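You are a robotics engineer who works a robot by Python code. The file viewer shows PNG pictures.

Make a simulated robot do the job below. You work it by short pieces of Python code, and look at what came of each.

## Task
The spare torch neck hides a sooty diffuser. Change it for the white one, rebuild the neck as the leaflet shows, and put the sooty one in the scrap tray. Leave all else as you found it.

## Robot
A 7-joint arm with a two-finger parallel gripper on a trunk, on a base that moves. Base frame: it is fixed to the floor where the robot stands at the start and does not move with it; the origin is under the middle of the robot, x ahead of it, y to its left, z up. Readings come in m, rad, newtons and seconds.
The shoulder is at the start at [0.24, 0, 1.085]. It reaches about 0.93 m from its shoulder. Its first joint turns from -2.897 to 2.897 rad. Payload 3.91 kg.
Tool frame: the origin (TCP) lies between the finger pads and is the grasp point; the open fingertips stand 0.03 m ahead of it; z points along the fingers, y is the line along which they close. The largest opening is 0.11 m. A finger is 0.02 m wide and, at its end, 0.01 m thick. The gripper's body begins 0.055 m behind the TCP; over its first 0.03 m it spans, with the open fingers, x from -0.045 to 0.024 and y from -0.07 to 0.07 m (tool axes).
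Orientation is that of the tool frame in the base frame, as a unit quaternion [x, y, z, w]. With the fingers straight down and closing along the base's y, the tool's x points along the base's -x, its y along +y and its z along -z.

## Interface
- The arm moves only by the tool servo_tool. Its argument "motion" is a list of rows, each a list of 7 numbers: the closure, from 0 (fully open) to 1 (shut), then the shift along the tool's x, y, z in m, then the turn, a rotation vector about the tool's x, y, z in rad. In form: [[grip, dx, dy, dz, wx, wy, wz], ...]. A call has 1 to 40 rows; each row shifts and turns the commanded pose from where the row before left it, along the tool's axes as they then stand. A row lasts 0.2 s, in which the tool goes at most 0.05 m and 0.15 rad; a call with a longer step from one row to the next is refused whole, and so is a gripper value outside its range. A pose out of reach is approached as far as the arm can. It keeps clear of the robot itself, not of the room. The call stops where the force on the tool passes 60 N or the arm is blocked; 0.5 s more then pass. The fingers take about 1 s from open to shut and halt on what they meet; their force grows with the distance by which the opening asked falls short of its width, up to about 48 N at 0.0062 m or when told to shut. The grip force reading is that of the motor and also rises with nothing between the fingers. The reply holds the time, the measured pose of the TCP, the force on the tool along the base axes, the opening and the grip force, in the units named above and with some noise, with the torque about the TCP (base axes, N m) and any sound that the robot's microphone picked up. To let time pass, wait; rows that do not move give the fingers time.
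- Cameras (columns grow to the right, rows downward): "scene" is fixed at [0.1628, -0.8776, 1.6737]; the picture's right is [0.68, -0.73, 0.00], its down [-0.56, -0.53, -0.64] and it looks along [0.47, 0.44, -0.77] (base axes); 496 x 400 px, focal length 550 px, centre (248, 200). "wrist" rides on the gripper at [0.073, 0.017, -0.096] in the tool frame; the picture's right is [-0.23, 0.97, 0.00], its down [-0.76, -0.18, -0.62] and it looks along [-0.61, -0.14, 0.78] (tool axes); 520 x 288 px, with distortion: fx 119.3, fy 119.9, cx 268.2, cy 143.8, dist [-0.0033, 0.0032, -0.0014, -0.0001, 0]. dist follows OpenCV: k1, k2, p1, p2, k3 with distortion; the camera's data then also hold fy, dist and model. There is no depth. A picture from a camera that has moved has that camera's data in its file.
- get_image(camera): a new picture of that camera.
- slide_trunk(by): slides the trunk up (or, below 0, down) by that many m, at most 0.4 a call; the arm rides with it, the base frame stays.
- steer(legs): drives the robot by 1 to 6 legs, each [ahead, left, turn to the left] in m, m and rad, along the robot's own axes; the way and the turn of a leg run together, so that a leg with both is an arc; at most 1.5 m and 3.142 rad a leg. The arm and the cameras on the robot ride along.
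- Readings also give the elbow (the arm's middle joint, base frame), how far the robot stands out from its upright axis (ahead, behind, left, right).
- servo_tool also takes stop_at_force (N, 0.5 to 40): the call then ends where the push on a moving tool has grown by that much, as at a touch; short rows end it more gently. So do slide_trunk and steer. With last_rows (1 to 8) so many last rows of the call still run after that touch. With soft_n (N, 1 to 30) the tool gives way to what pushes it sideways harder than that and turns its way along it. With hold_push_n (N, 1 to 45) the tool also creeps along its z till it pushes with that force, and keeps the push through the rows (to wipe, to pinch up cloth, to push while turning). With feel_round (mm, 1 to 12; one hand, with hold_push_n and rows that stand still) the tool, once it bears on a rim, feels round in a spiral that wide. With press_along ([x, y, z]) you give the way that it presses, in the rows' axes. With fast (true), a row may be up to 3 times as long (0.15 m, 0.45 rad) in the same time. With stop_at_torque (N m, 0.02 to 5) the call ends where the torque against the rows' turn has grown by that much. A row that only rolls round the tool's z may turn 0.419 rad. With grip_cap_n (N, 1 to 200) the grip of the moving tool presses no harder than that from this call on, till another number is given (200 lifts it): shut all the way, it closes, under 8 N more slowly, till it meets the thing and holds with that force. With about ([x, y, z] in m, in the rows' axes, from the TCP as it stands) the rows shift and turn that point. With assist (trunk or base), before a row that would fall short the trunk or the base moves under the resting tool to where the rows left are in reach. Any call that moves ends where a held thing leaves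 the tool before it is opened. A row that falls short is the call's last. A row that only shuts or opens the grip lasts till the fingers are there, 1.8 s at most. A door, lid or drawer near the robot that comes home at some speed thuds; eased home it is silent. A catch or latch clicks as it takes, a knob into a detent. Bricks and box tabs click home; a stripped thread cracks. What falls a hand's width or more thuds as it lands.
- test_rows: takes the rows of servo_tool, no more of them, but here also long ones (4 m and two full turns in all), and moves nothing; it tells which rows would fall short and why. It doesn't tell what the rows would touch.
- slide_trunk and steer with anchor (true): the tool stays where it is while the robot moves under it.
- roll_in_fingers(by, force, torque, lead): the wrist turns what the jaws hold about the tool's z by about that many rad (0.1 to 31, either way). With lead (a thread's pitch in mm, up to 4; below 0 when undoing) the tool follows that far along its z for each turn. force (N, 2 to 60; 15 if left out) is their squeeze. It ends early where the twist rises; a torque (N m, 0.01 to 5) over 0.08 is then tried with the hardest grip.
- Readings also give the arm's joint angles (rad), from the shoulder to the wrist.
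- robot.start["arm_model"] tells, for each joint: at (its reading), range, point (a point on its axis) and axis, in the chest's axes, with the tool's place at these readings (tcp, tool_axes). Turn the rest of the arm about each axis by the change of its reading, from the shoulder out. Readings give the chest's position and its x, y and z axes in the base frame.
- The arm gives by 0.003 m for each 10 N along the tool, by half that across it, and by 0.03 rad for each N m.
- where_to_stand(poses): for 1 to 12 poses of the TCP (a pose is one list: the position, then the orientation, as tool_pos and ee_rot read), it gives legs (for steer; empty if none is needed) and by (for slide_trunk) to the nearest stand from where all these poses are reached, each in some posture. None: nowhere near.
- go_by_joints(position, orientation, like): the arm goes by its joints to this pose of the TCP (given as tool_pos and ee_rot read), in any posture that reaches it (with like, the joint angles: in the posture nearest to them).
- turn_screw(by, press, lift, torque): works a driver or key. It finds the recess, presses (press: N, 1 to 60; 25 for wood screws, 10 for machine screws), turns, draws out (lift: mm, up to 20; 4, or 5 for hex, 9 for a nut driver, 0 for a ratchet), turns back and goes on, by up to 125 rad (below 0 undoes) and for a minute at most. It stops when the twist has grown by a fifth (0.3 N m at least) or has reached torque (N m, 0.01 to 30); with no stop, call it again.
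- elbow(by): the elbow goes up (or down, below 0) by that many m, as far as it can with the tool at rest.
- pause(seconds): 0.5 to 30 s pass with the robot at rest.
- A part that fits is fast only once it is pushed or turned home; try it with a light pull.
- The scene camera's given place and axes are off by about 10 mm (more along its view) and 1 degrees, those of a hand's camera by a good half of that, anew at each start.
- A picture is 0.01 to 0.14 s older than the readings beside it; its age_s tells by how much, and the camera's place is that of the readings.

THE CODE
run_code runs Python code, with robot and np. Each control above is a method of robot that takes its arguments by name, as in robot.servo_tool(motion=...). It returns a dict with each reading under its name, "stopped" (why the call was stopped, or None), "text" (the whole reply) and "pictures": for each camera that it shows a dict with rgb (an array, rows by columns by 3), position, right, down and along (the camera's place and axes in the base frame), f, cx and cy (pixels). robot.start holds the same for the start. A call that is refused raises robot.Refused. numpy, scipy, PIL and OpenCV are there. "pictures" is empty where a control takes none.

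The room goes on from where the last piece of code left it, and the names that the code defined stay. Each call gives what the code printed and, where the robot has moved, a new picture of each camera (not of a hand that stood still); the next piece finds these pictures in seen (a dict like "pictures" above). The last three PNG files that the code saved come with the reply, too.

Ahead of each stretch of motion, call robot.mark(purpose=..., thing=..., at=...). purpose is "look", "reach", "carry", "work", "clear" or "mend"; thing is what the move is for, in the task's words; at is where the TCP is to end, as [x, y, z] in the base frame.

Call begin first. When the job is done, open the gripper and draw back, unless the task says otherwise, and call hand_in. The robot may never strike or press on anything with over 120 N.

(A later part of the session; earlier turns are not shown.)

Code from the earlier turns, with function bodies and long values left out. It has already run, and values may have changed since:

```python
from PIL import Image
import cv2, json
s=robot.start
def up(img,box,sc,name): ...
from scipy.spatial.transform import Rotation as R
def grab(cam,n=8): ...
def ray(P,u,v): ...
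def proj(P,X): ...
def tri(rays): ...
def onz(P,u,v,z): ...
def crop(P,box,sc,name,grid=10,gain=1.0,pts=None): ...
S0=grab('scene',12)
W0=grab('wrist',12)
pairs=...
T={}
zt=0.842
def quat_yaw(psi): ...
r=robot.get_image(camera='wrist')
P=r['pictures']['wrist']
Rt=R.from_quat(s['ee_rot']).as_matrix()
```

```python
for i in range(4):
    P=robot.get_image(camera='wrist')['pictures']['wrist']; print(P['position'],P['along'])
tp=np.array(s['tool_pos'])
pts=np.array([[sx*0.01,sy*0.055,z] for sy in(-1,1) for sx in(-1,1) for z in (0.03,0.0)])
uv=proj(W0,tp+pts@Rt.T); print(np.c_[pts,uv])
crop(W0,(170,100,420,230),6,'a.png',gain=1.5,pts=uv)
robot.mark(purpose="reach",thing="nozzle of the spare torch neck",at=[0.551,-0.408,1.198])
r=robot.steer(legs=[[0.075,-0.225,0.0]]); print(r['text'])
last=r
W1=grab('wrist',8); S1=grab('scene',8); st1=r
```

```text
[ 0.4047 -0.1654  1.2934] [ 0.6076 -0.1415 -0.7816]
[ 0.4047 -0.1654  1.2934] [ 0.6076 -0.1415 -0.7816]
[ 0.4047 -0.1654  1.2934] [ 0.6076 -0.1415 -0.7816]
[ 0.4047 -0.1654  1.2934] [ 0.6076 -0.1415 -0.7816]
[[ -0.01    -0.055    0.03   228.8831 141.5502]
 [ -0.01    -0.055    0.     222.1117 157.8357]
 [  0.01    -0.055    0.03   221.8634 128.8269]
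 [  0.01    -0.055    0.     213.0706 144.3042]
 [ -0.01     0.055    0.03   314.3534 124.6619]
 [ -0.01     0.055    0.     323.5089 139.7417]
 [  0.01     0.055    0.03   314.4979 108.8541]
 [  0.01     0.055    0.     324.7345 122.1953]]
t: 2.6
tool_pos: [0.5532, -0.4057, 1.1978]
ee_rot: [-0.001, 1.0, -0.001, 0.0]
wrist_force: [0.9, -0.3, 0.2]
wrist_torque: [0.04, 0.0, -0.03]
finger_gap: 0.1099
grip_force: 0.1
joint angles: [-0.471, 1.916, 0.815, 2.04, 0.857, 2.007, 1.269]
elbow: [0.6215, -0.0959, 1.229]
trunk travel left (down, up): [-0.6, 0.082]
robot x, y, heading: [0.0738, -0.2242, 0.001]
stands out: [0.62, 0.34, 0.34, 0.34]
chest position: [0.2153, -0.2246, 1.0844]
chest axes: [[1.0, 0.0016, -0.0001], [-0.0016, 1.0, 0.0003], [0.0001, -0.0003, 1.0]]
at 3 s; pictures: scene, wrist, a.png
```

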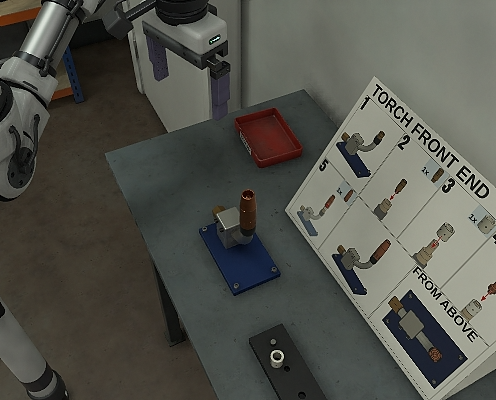

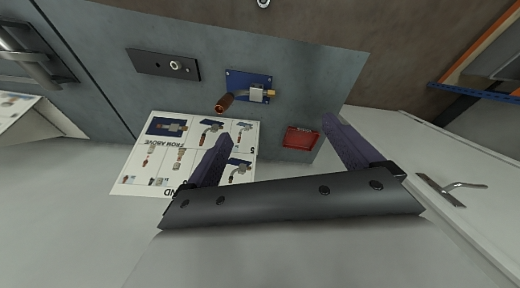

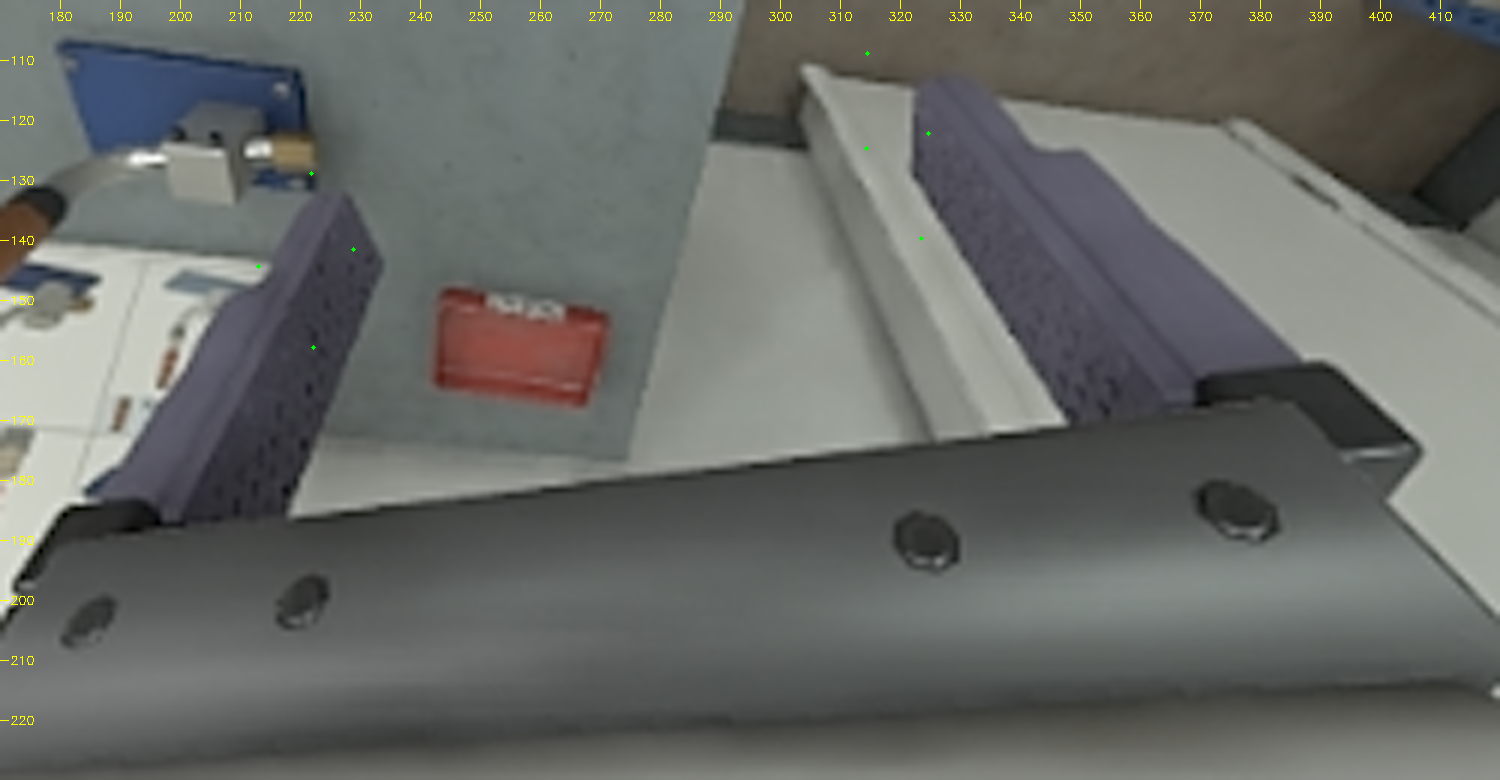

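```python
from scipy.spatial.transform import Slerp
LOG=[]  # (reading pose, camera pose)
def camT(P):
    M=np.eye(4); A=np.c_[P['right'],P['down'],P['along']]; U,_,V=np.linalg.svd(A); M[:3,:3]=U@V; M[:3,3]=P['position']; return M
def readT(r):
    M=np.eye(4); M[:3,:3]=R.from_quat(r['ee_rot']).as_matrix(); M[:3,3]=r['tool_pos']; return M
def logit(r,P): LOG.append((readT(r),camT(P)))
logit(s,W0); logit(st1,W1)
def mount():
    Ms=[np.linalg.inv(a)@b for a,b in LOG]
    M=np.eye(4); M[:3,:3]=R.from_matrix([m[:3,:3] for m in Ms]).mean().as_matrix(); M[:3,3]=np.mean([m[:3,3] for m in Ms],0)
    M[:3,3]=np.clip(M[:3,3],np.array([0.0725,0.0165,-0.0965]),np.array([0.0735,0.0175,-0.0955]))
    return M
def toolT(P=None):
    if P is None: P=robot.get_image(camera='wrist')['pictures']['wrist']
    return camT(P)@np.linalg.inv(mount())
def Rpsi(psi): return R.from_quat(quat_yaw(np.radians(psi)))
def psi_of(Rm): return np.degrees(np.arctan2(Rm[1,1],Rm[0,1]))-90
def g_of(gap): return float(np.clip(1-gap/0.11,0,1))
def rows_from(T0,poses,grips):
    rows=[];p=T0[:3,3].copy();Rc=R.from_matrix(T0[:3,:3])
    for (q,Rq),g in zip(poses,grips):
        d=Rc.inv().apply(np.array(q)-p); w=(Rc.inv()*Rq).as_rotvec()
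        rows.append([float(g)]+[float(x) for x in d]+[float(x) for x in w]); p=np.array(q,float);Rc=Rq
    return rows
def plan(T0,way,psi,g0,g1=None,v=0.035,w=0.13,blend=0.03,nmin=2):
    """smooth path through way points, turning to psi and moving the grip on the way"""
    if g1 is None: g1=g0
    pts=[T0[:3,3]]+[np.array(x,float) for x in way]
    dense=[pts[0]]
    for i in range(1,len(pts)-1):
        a,b,c=pts[i-1],pts[i],pts[i+1]
        la,lc=np.linalg.norm(a-b),np.linalg.norm(c-b); bl=min(blend,la/2,lc/2)
        A=b+(a-b)/la*bl;C=b+(c-b)/lc*bl
        for t in np.linspace(0,1,12): dense.append((1-t)**2*A+2*t*(1-t)*b+t*t*C)
    dense.append(pts[-1]); dense=np.array(dense)
    L=np.r_[0,np.cumsum(np.linalg.norm(np.diff(dense,axis=0),axis=1)+1e-9)]
    R0=R.from_matrix(T0[:3,:3]);R1=Rpsi(psi) if np.isscalar(psi) else psi
    ang=(R0.inv()*R1).magnitude()
    n=int(max(nmin,np.ceil(max(L[-1]/v,ang/w))+2))
    vel=np.ones(n)
    if n>=5: vel[0]=vel[-1]=0.35; vel[1]=vel[-2]=0.75
    elif n>=3: vel[0]=vel[-1]=0.5
    u=np.cumsum(vel)/vel.sum(); u[-1]=1
    sl=Slerp([0,1],R.concatenate([R0,R1]))
    poses=[(np.array([np.interp(x*L[-1],L,dense[:,k]) for k in range(3)]),sl(x)) for x in u]
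    return rows_from(T0,poses,[g0+(g1-g0)*x for x in u])
G=0.0
def brief(r):
    print('t',r['t'],'pos',r['tool_pos'],'F',r['wrist_force'],'Tq',r['wrist_torque'],'gap',r['finger_gap'],'gf',r['grip_force'],'stopped',r['stopped'])
    known=('t:','tool_pos','ee_rot','wrist_force','wrist_torque','finger_gap','grip_force','trunk travel','robot x','stands out','chest')
    print('   ',' | '.join(l for l in r['text'].split('\n') if not l.startswith(known)))
def after(r):
    global last
    last=r
    P=robot.get_image(camera='wrist')['pictures']['wrist']; logit(r,P); Tt=toolT(P)
    brief(r); print('    tool',Tt[:3,3],'psi %.2f'%psi_of(Tt[:3,:3]),'z',Tt[:3,2]); return r
def go(way,psi,g1=None,T0=None,v=0.035,blend=0.03,test=False,**kw):
    global G
    if T0 is None: T0=toolT()
    rows=plan(T0,way,psi,G,g1,v=v,blend=blend)
    if test: print(robot.test_rows(motion=rows)['text']); return
    r=robot.servo_tool(motion=rows,**kw)
    if g1 is not None: G=g1
    return after(r)
go([[0.551,-0.515,1.12]],70,test=True)
robot.mark(purpose="reach",thing="nozzle of the spare torch neck",at=[0.551,-0.515,1.02])
go([[0.552,-0.47,1.15]],35,g1=g_of(0.08))
W2=grab('wrist',8); S2=grab('scene',8); st2=last
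```

```text
every row is in reach
t 4.8 pos [0.5523, -0.4693, 1.1508] F [0.1, -0.2, -0.1] Tq [0.0, 0.0, -0.01] gap 0.085 gf 0.1 stopped None
    joint angles: [-0.415, 2.049, 1.045, 2.044, 0.897, 1.766, 0.707] | elbow: [0.6103, -0.126, 1.2659] | joints allow a turn about the tool's z of: [2.443, -3.665]
    tool [ 0.5523 -0.469   1.1496] psi 35.03 z [ 0.0026  0.0053 -1.    ]
at 5 s; pictures: scene, wrist
```

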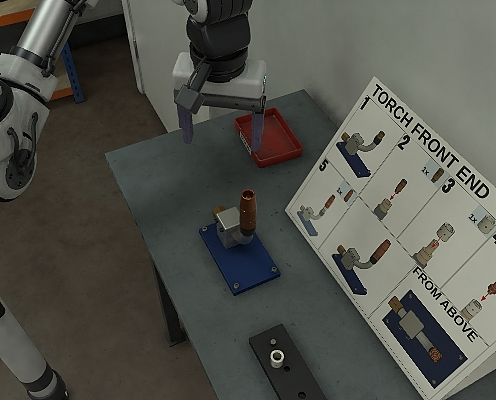

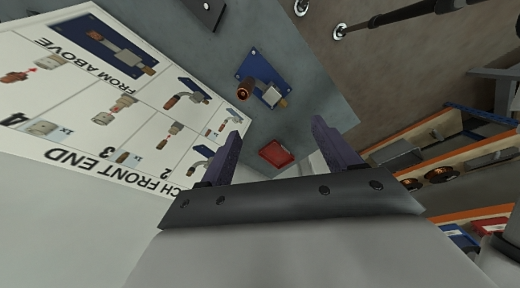

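```python
go([[0.551,-0.515,1.105]],70,g1=g_of(0.05))
W3=grab('wrist',8); S3=grab('scene',8); st3=last
im=cv2.resize(W2['rgb'][0:210,0:260],None,fx=5,fy=5,interpolation=cv2.INTER_CUBIC)[::-1,::-1]
Image.fromarray(im.copy()).save('a.png')
crop(W3,(190,50,350,190),8,'b.png',gain=1.4)
```

```text
t 7.0 pos [0.5496, -0.5158, 1.1061] F [-0.8, 0.3, 0.5] Tq [0.01, -0.02, -0.02] gap 0.0549 gf 0.1 stopped None
    joint angles: [-0.264, 1.997, 1.175, 2.035, 1.011, 1.7, 0.03] | elbow: [0.6306, -0.1698, 1.2442] | joints allow a turn about the tool's z of: [3.142, -3.142]
    tool [ 0.5505 -0.5158  1.1064] psi 69.90 z [-0.0008 -0.0009 -1.    ]
at 7 s; pictures: scene, wrist, a.png, b.png
```

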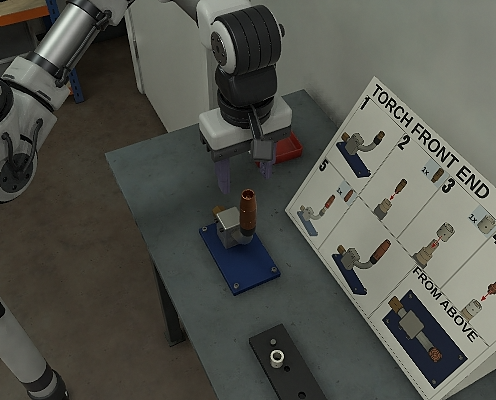

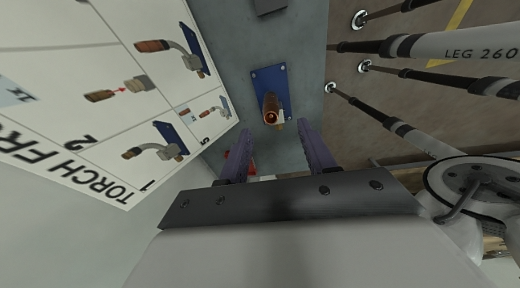

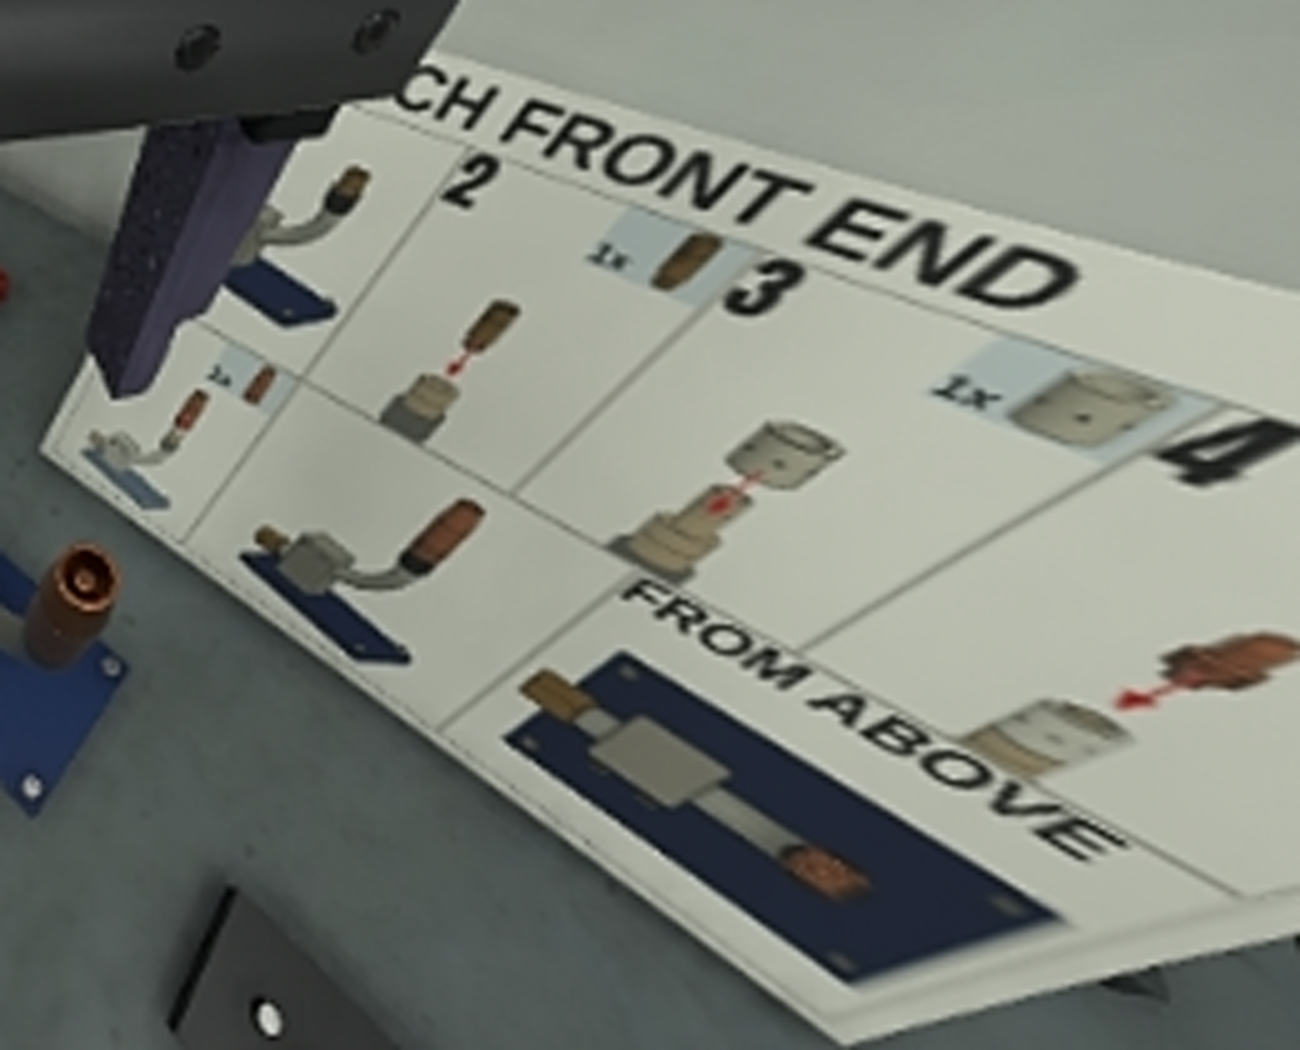

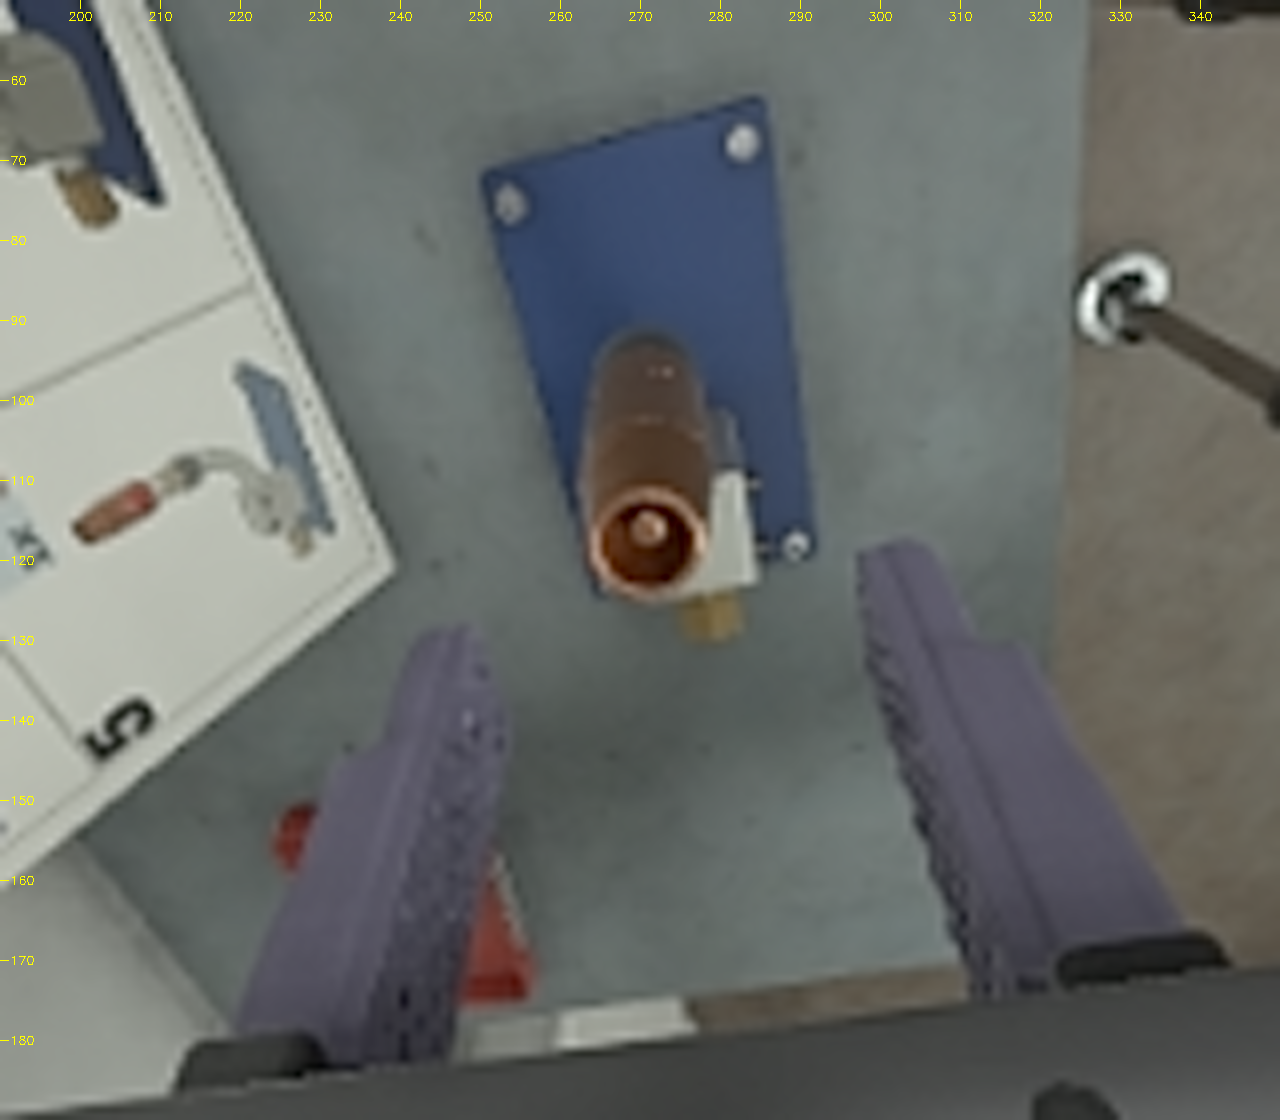

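```python
crop(W1,(115,35,285,125),9,'a.png',gain=1.4)
crop(W2,(195,0,305,125),10,'b.png',gain=1.4)
crop(W3,(235,0,305,135),10,'c.png',gain=1.4)
```

```text
at 7 s; pictures: a.png, b.png, c.png
```

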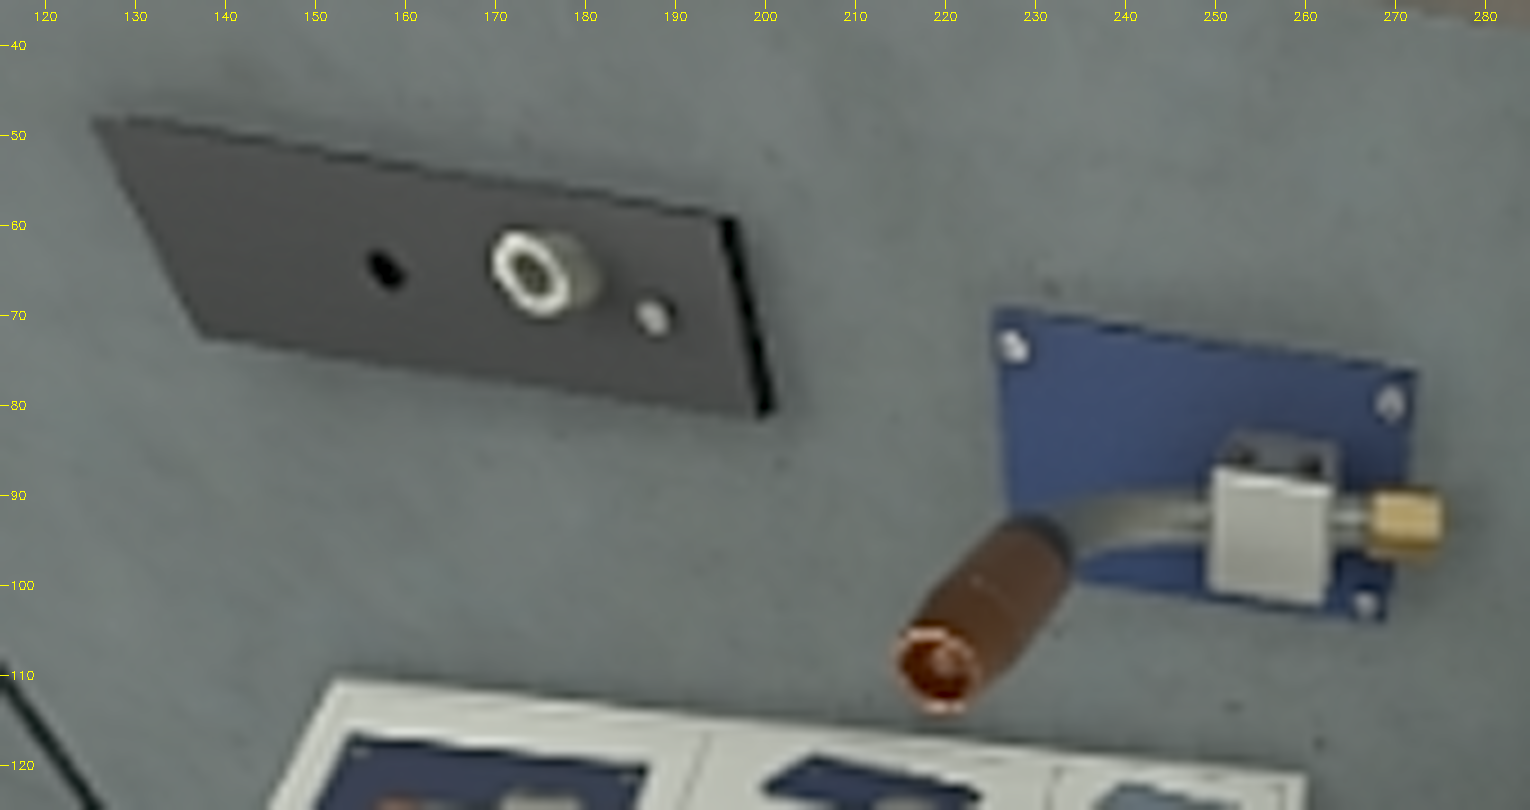

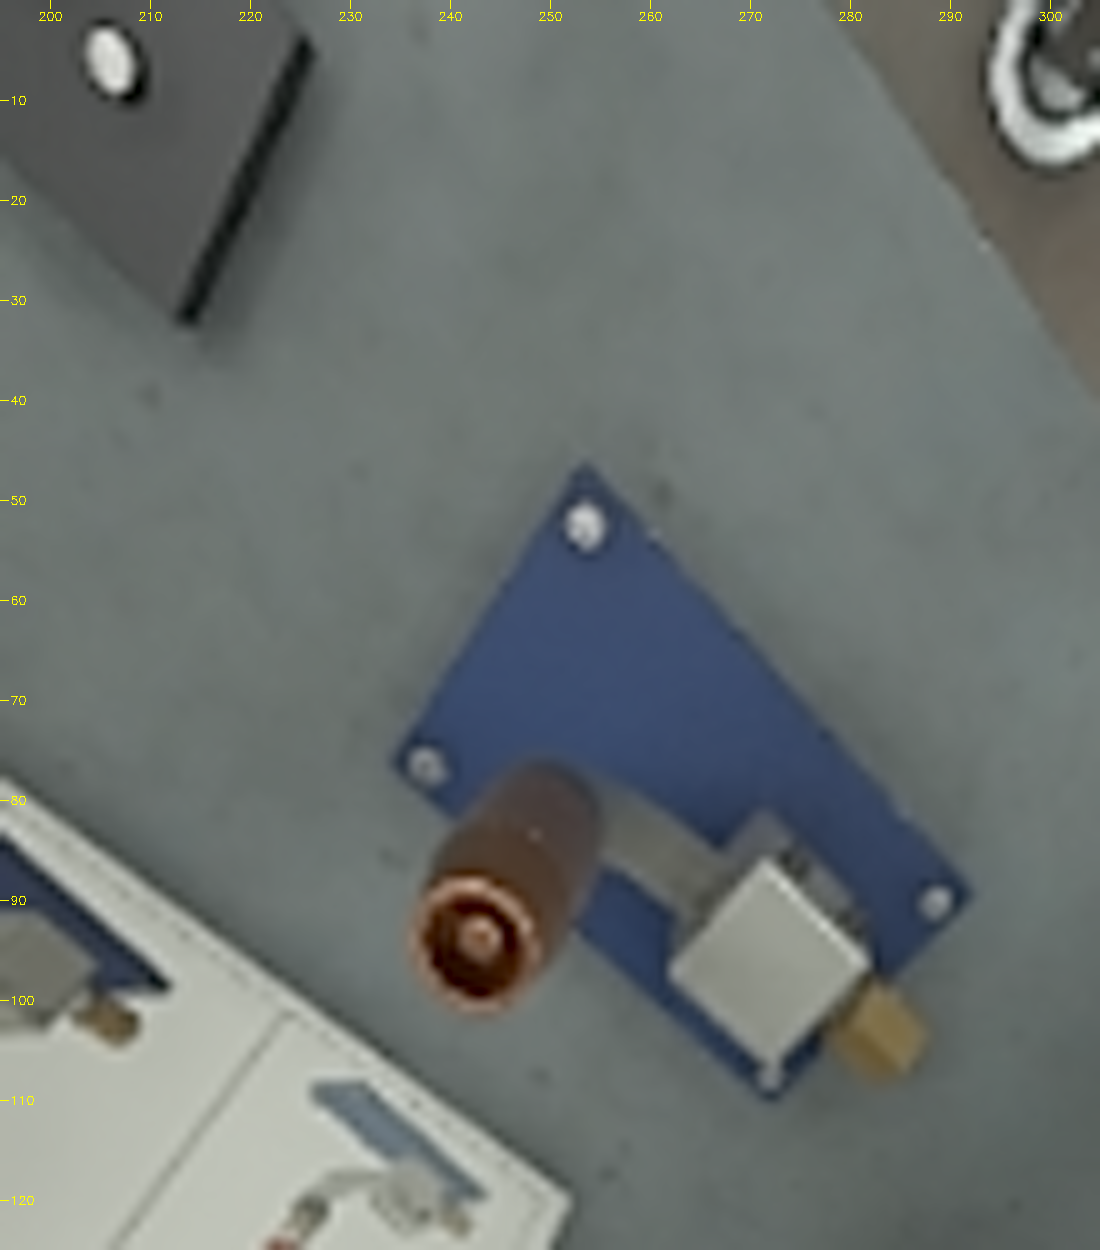

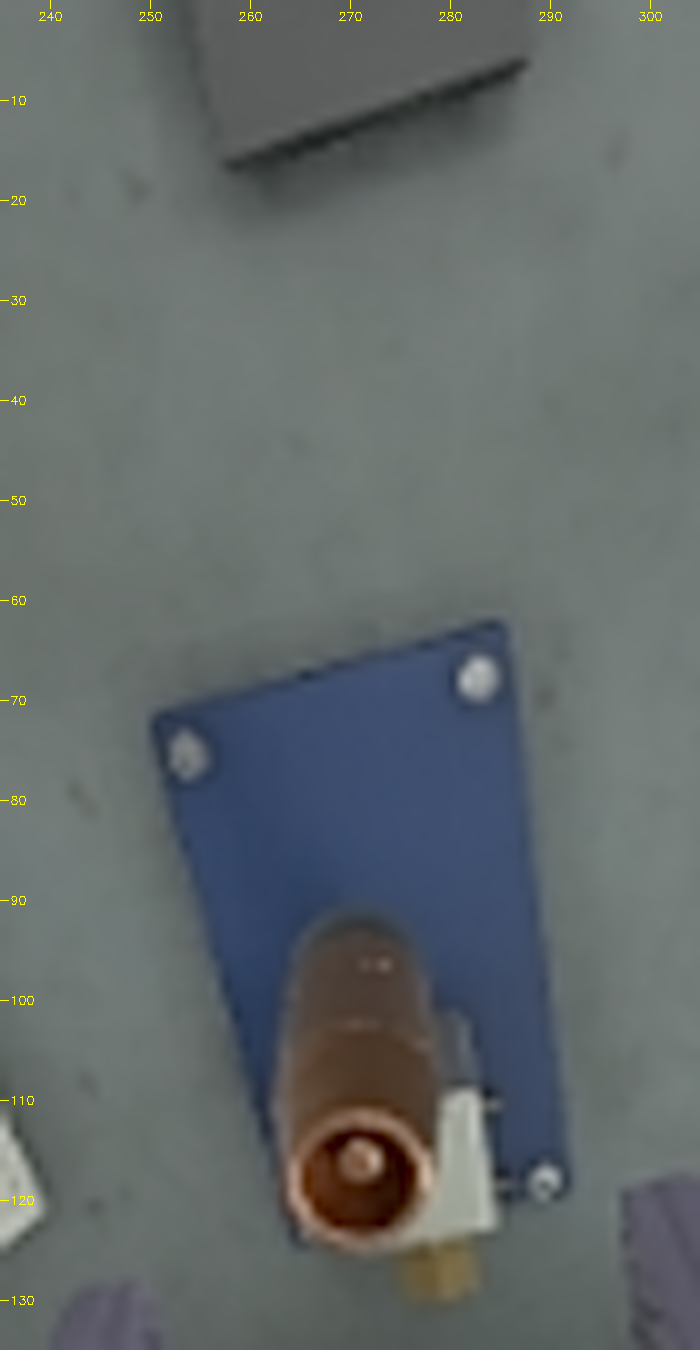

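```python
from scipy.optimize import least_squares
OBS={'S0':{k:a for k,(a,b) in pairs.items()},'W0':{k:b for k,(a,b) in pairs.items()}}
OBS['S0'].update(plateC=(280.6,273.5),boltC=(274.2,269.3),L1=(284.6,210.3))
OBS['W0'].update(hC=(94,93.2),hD=(106.5,109.2),L2=(124.6,135.7),boltD=(219.6,130.4),blkD=(198.6,132.8))
OBS['W1']=dict(boltB=(227.6,73.3),boltA=(269.4,79.7),boltD=(266.7,102.0),plateB=(225.2,69.2),plateA=(272.6,76.1),plateD=(269.0,104.3),blkB=(249.7,86.8),blkA=(263.1,88.6),blkC=(262.3,102.0),blkD=(249.2,100.6),noz=(219.0,109.4),white=(173.9,65.3),peg=(187.4,70.1),hole2=(157.8,65.0),hA=(194.8,59.0),hB=(199.1,81.3),hC=(125,48.1),hD=(137.4,72.4),L1=(260,121.1),L2=(152.2,110.6))
OBS['W2']=dict(boltB=(253.5,52.4),boltC=(237.6,76.5),boltA=(288.6,90.2),boltD=(272,107.6),plateB=(253.5,46.0),plateC=(234,76.5),plateA=(292.3,89.3),plateD=(272.2,110.5),blkB=(271.5,85.7),blkA=(282.2,96.2),blkC=(272.2,106.6),blkD=(261.8,97.0),noz=(242.6,94.4),peg=(206.1,6.0),hA=(225.2,3.5),hB=(212.7,31.8),L1=(252.3,119.8))
OBS['W3']=dict(boltB=(282.8,67.7),boltC=(253.7,75.5),boltA=(289.4,118.1),plateB=(285.7,61.8),plateC=(249.9,71.5),plateA=(292.1,119.4),blkA=(284.7,122.8),blkB=(282.9,108.7),noz=(271.0,117.9),hA=(287.7,5.8),hB=(257.2,16.2),L1=(239.7,121.0))
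VIEW=dict(S0=S0,W0=W0,W1=W1,W2=W2,W3=W3)
# finger corners: (view, tool point, pixel)
FING=[('W0',(0.01,-0.055,0.03),(227.3,132.0)),('W0',(-0.01,-0.055,0.03),(233.8,143.7)),('W0',(0.01,0.055,0.03),(322.5,113.2)),('W0',(-0.01,0.055,0.03),(322.2,129.3)),
      ('W3',(0.01,-0.02745,0.03),(249.3,127.6)),('W3',(-0.01,-0.02745,0.03),(254.0,140.5)),('W3',(0.01,0.02745,0.03),(297.0,118.5))]
CW=np.zeros(6);CS=np.zeros(6)
def corr(P,c=None):
    if c is None: c=CW if 'dist' in P else CS
    Tm=camT(P); D=np.eye(4); D[:3,:3]=R.from_rotvec(c[3:]).as_matrix(); D[:3,3]=c[:3]; Tm=Tm@D
    Q=dict(P); Q['position']=Tm[:3,3];Q['right']=Tm[:3,0];Q['down']=Tm[:3,1];Q['along']=Tm[:3,2]; return Q
def bundle(wf=1.0,verbose=True):
    global CW,CS,PT
    names=sorted({k for o in OBS.values() for k in o if sum(k in oo for oo in OBS.values())>=2})
    X0=np.array([tri([ray(corr(VIEW[v]),*OBS[v][k]) for v in OBS if k in OBS[v]])[0] for k in names])
    Mi=np.linalg.inv(mount())
    def res(x,lab=False):
        out=[];L=[];X=x[12:].reshape(-1,3)
        C={v:corr(VIEW[v],x[:6] if v[0]=='W' else x[6:12]) for v in VIEW}
        for v,o in OBS.items():
            ks=[k for k in o if k in names]
            e=proj(C[v],X[[names.index(k) for k in ks]])-np.array([o[k] for k in ks]); out+=list(e.ravel()/0.3); L+=[(v,k,ee) for k,ee in zip(ks,e)]
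        for v,p,uv in FING:
            Tt=camT(VIEW[v])@Mi; e=proj(C[v],Tt[:3,:3]@np.array(p)+Tt[:3,3])[0]-uv; out+=list(wf*e/0.6); L.append((v,p,e))
        out+=list(x[:3]/0.006)+list(x[3:6]/0.012)+list(x[6:9]/0.012)+list(x[9:12]/0.018)
        return L if lab else np.array(out)
    sol=least_squares(res,np.r_[CW,CS,X0.ravel()],loss='soft_l1',x_scale=0.01)
    CW,CS=sol.x[:6],sol.x[6:12]; PT=dict(zip(names,sol.x[12:].reshape(-1,3)))
    sd=np.sqrt(np.diag(np.linalg.inv(sol.jac.T@sol.jac)))
    if verbose:
        print('CW',CW,'sd',sd[:6]);print('CS',CS,'sd',sd[6:12])
        for i,k in enumerate(names): print(k,PT[k],sd[12+3*i:15+3*i])
        L=res(sol.x,True); print('rms',np.sqrt(np.mean([e@e for _,_,e in L])))
        for v,k,e in L:
            if np.linalg.norm(e)>0.6 or not isinstance(k,str): print(v,k,np.round(e,2))
print(mount()); print([ (np.linalg.inv(a)@b)[:3,3] for a,b in LOG])
bundle(0.0); bundle(1.0)
```

```text
[[-0.2277 -0.7611 -0.6074  0.0725]
 [ 0.9737 -0.1787 -0.141   0.0167]
 [-0.0012 -0.6235  0.7818 -0.0955]
 [ 0.      0.      0.      1.    ]]
[array([ 0.0718,  0.0172, -0.0953]), array([ 0.0726,  0.0162, -0.0956]), array([ 0.0725,  0.0175, -0.0942]), array([ 0.0723,  0.0159, -0.0958])]
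CW [-0.0041 -0.0014 -0.0006  0.0075 -0.0068 -0.018 ] sd [0.001  0.0035 0.0045 0.004  0.0018 0.0018]
CS [ 0.0052 -0.0017 -0.0048 -0.0019 -0.0021 -0.0121] sd [0.0034 0.0056 0.0056 0.0054 0.0034 0.0027]
L1 [ 0.6928 -0.4823  0.8522] [0.0013 0.0007 0.0066]
L2 [ 0.5614 -0.8886  0.8489] [0.0019 0.0075 0.0085]
blkA [ 0.5611 -0.4335  0.918 ] [0.0007 0.0007 0.0059]
blkB [ 0.548  -0.4695  0.9194] [0.0007 0.0007 0.0061]
blkC [ 0.5962 -0.4463  0.9196] [0.0008 0.0008 0.006 ]
blkD [ 0.5831 -0.4828  0.9208] [0.0009 0.0008 0.0061]
boltA [ 0.5502 -0.4121  0.8657] [0.0008 0.0007 0.006 ]
boltB [ 0.5057 -0.5369  0.8639] [0.0008 0.0006 0.006 ]
boltC [ 0.5742 -0.5618  0.8639] [0.0008 0.0006 0.0063]
boltD [ 0.6191 -0.4366  0.8623] [0.0011 0.0008 0.0063]
hA [ 0.451  -0.6186  0.8613] [0.001  0.0007 0.0061]
hB [ 0.5072 -0.6393  0.8615] [0.0008 0.0008 0.0061]
hC [ 0.3874 -0.798   0.8629] [0.0014 0.0049 0.0074]
hD [ 0.443  -0.8183  0.8616] [0.0012 0.005  0.0074]
hole2 [ 0.4398 -0.7386  0.8616] [0.0011 0.0012 0.0062]
noz [ 0.5505 -0.5195  1.0518] [0.0005 0.0008 0.0057]
peg [ 0.4707 -0.6525  0.8695] [0.0009 0.0008 0.0061]
plateA [ 0.5452 -0.4008  0.8583] [0.0008 0.0008 0.006 ]
plateB [ 0.4944 -0.5425  0.8568] [0.0008 0.0006 0.0061]
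plateC [ 0.579  -0.5729  0.857 ] [0.0009 0.0007 0.0063]
plateD [ 0.6301 -0.431   0.8584] [0.0022 0.0009 0.0082]
white [ 0.4523 -0.6763  0.8824] [0.001  0.001  0.0061]
rms 0.6026716662216773
S0 blkA [-0.71 -0.03]
S0 blkB [-0.2   0.64]
W0 plateB [-0.06 -0.7 ]
W0 blkB [-0.75  0.17]
W1 blkC [-0.61 -0.25]
W0 (0.01, -0.055, 0.03) [ 0.17 -1.48]
W0 (-0.01, -0.055, 0.03) [ 0.01 -0.59]
W0 (0.01, 0.055, 0.03) [-2.43 -0.64]
W0 (-0.01, 0.055, 0.03) [-2.85 -1.23]
W3 (0.01, -0.02745, 0.03) [-0.6  -1.19]
W3 (-0.01, -0.02745, 0.03) [-0.43 -0.85]
W3 (0.01, 0.02745, 0.03) [-2.18 -1.03]
CW [-0.0054 -0.0034  0.0021  0.0058 -0.0048 -0.017 ] sd [0.0004 0.0005 0.0009 0.0025 0.0012 0.0018]
CS [ 0.0071  0.0013 -0.0011 -0.0002 -0.0035 -0.0116] sd [0.0032 0.004  0.0044 0.0046 0.0034 0.0028]
L1 [ 0.693  -0.4824  0.8501] [0.0013 0.0007 0.003 ]
L2 [ 0.5627 -0.89    0.8439] [0.0018 0.0073 0.0062]
blkA [ 0.5618 -0.4338  0.9154] [0.0006 0.0006 0.0015]
blkB [ 0.5486 -0.4697  0.9169] [0.0007 0.0007 0.0024]
blkC [ 0.5969 -0.4465  0.9169] [0.0008 0.0007 0.0018]
blkD [ 0.5839 -0.4831  0.9177] [0.0009 0.0008 0.0022]
boltA [ 0.5509 -0.4122  0.8632] [0.0007 0.0007 0.0018]
boltB [ 0.5065 -0.5368  0.8611] [0.0007 0.0005 0.0019]
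boltC [ 0.575  -0.5616  0.8611] [0.0007 0.0006 0.0024]
boltD [ 0.6199 -0.4368  0.8595] [0.0011 0.0008 0.0027]
hA [ 0.452  -0.6183  0.8583] [0.0009 0.0007 0.0019]
hB [ 0.5081 -0.6389  0.8584] [0.0007 0.0007 0.002 ]
hC [ 0.3884 -0.7989  0.8582] [0.0014 0.0053 0.0052]
hD [ 0.444  -0.8194  0.8567] [0.0011 0.0048 0.0046]
hole2 [ 0.4409 -0.7382  0.8583] [0.001  0.0012 0.0024]
noz [ 0.5512 -0.5199  1.0488] [0.0004 0.0004 0.0011]
peg [ 0.4717 -0.6523  0.8664] [0.0008 0.0008 0.002 ]
plateA [ 0.5459 -0.4009  0.8558] [0.0007 0.0007 0.0018]
plateB [ 0.4952 -0.5423  0.854 ] [0.0007 0.0005 0.0019]
plateC [ 0.5797 -0.5727  0.8542] [0.0009 0.0006 0.0025]
plateD [ 0.6304 -0.4313  0.8569] [0.0022 0.0009 0.0058]
white [ 0.4533 -0.676   0.8791] [0.0009 0.0009 0.0021]
rms 0.3155555391852172
S0 blkA [-0.68 -0.02]
S0 blkB [-0.19  0.63]
W0 plateB [-0.12 -0.65]
W0 blkB [-0.86  0.27]
W0 (0.01, -0.055, 0.03) [ 0.12 -0.27]
W0 (-0.01, -0.055, 0.03) [0.08 0.75]
W0 (0.01, 0.055, 0.03) [-0.43  0.28]
W0 (-0.01, 0.055, 0.03) [-1.07 -0.1 ]
W3 (0.01, -0.02745, 0.03) [-0.19 -0.04]
W3 (-0.01, -0.02745, 0.03) [0.02 0.44]
W3 (0.01, 0.02745, 0.03) [-0.76 -0.02]
at 7 s; pictures: none, as the robot has not moved
```

```python
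def ring(c,r,z,n=24):
    a=np.linspace(0,2*np.pi,n,endpoint=False); return np.c_[c[0]+r*np.cos(a),c[1]+r*np.sin(a),np.full(n,z)]
N=PT['noz'][:2].copy()
def overlay(P,pts,sc,name,margin=10,gain=1.4,box=None):
    uv=proj(corr(P),pts)
    if box is None:
        box=(max(0,int(uv[:,0].min())-margin),max(0,int(uv[:,1].min())-margin),min(P['rgb'].shape[1],int(uv[:,0].max())+margin),min(P['rgb'].shape[0],int(uv[:,1].max())+margin))
    crop(P,box,sc,name,gain=gain,pts=uv)
def side(names,out):
    ims=[Image.open(n) for n in names]; W=sum(i.width for i in ims);H=max(i.height for i in ims)
    o=Image.new('RGB',(W,H));x=0
    for i in ims:o.paste(i,(x,0));x+=i.width
    o.save(out)
    import os
    for n in names: os.remove(n)
m=np.vstack([ring(N,0.0095,1.0488),ring(N,0.012,1.026),ring(N,0.012,0.977)])
for i,P in enumerate([S0,W0,W1,W3]): overlay(P,m,12,f't{i}.png',margin=6)
side([f't{i}.png' for i in range(4)],'a.png')
```

```text
at 7 s; pictures: a.png
```

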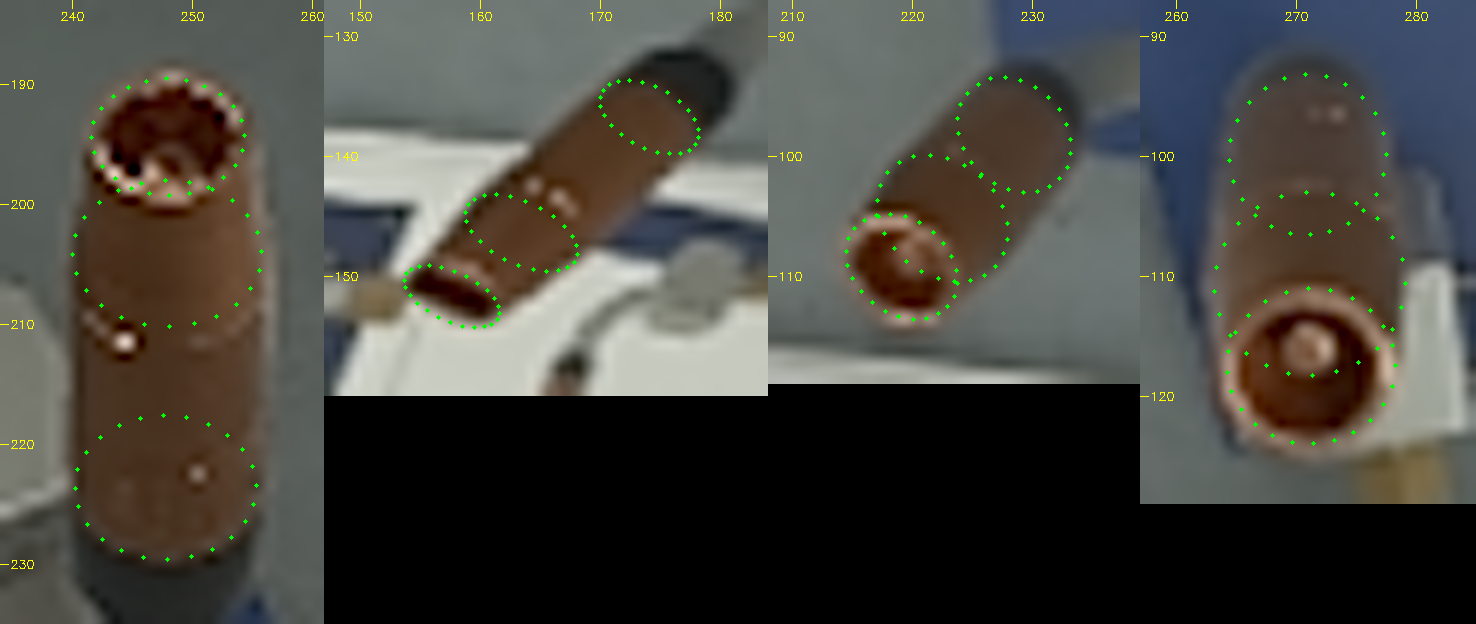

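```python
robot.mark(purpose="reach",thing="nozzle",at=[N[0],N[1],1.022])
go([[N[0],N[1],1.085],[N[0],N[1],1.022]],70,g1=g_of(0.036),v=0.02,blend=0.01)
W4=grab('wrist',8); S4=grab('scene',8)
m=np.vstack([ring(N,0.0095,1.0488),ring(N,0.0125,1.023),ring(N,0.0125,0.976)])
overlay(W4,m,10,'a.png',box=(235,105,320,200))
crop(S4,(215,160,285,250),10,'b.png',gain=1.5)
```

```text
t 8.9 pos [0.5511, -0.522, 1.0213] F [0.2, -0.5, -0.3] Tq [-0.01, 0.01, -0.03] gap 0.0399 gf 0.2 stopped None
    joint angles: [-0.251, 1.913, 1.342, 2.152, 1.166, 1.564, -0.016] | elbow: [0.6483, -0.1752, 1.2136] | joints allow a turn about the tool's z of: [3.142, -2.967]
    tool [ 0.5513 -0.5219  1.0199] psi 69.80 z [ 0.003  -0.0034 -1.    ]
at 9 s; pictures: scene, wrist, a.png, b.png
```

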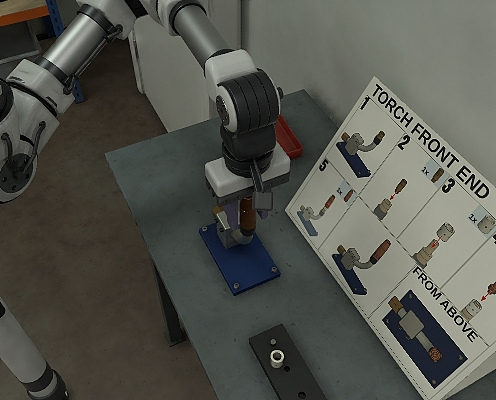

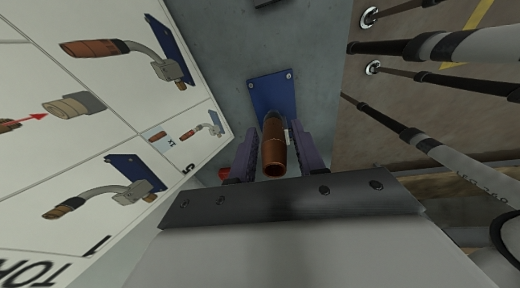

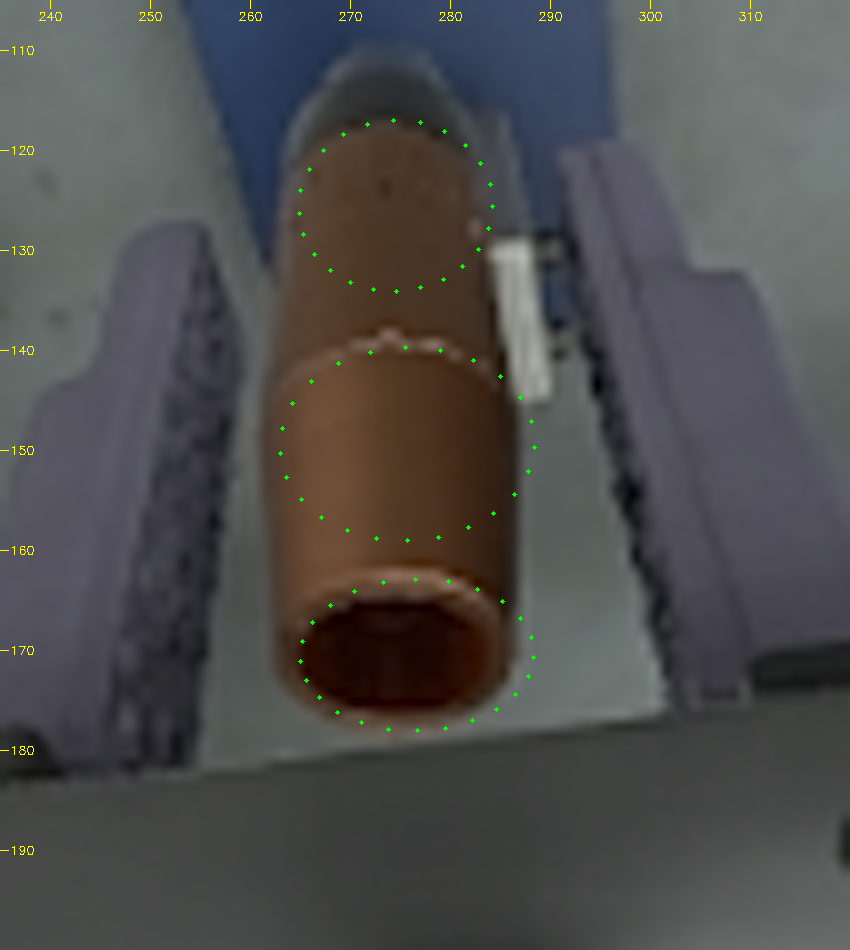

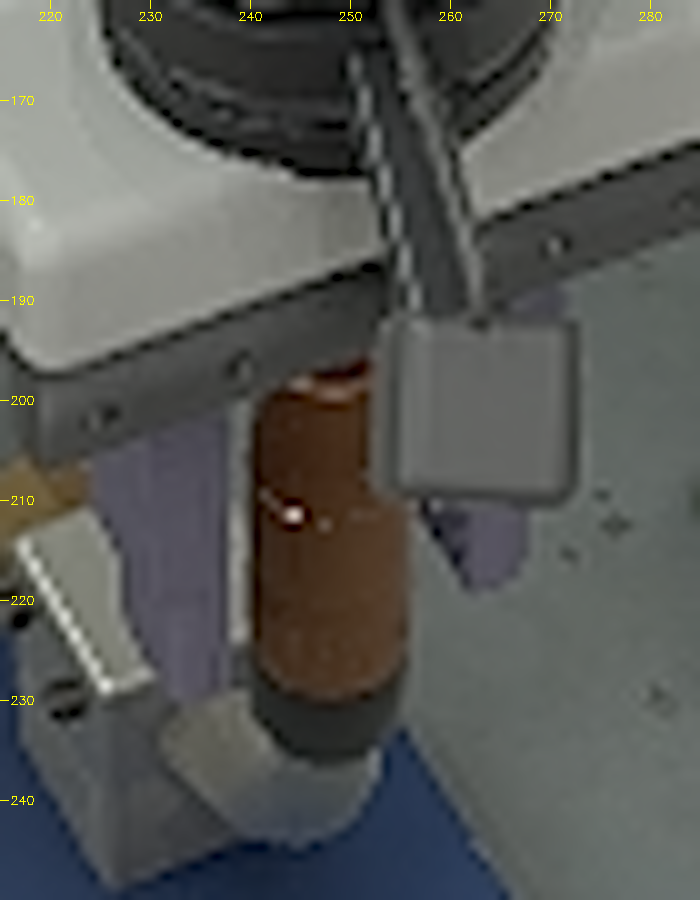

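```python
pts=np.array(list(PT.values()))
overlay(W4,pts,10,'a.png',box=(220,55,310,150))
overlay(W3,pts,10,'b.png',box=(220,55,310,150))
for i in range(3):
    P=robot.get_image(camera='wrist')['pictures']['wrist']; print(P['position'],P['along'])
print(W4['position'],W4['along'], seen['wrist']['position'])
print(last['text'])
```

```text
[ 0.5103 -0.5839  1.1155] [ 0.3445  0.518  -0.7829]
[ 0.5103 -0.5839  1.1155] [ 0.3445  0.518  -0.7829]
[ 0.5103 -0.5839  1.1155] [ 0.3445  0.518  -0.7829]
[ 0.5103 -0.5839  1.1155] [ 0.3445  0.518  -0.7829] [ 0.5103 -0.5839  1.1155]
t: 8.9
tool_pos: [0.5511, -0.522, 1.0213]
ee_rot: [-0.572, 0.82, -0.001, 0.001]
wrist_force: [0.2, -0.5, -0.3]
wrist_torque: [-0.01, 0.01, -0.03]
finger_gap: 0.0399
grip_force: 0.2
joint angles: [-0.251, 1.913, 1.342, 2.152, 1.166, 1.564, -0.016]
elbow: [0.6483, -0.1752, 1.2136]
joints allow a turn about the tool's z of: [3.142, -2.967]
trunk travel left (down, up): [-0.6, 0.082]
robot x, y, heading: [0.074, -0.2246, 0.001]
stands out: [0.648, 0.34, 0.34, 0.387]
chest position: [0.2154, -0.2247, 1.0846]
chest axes: [[1.0, 0.0016, 0.0], [-0.0016, 1.0, 0.0], [0.0, 0.0, 1.0]]
at 9 s; pictures: a.png, b.png
```

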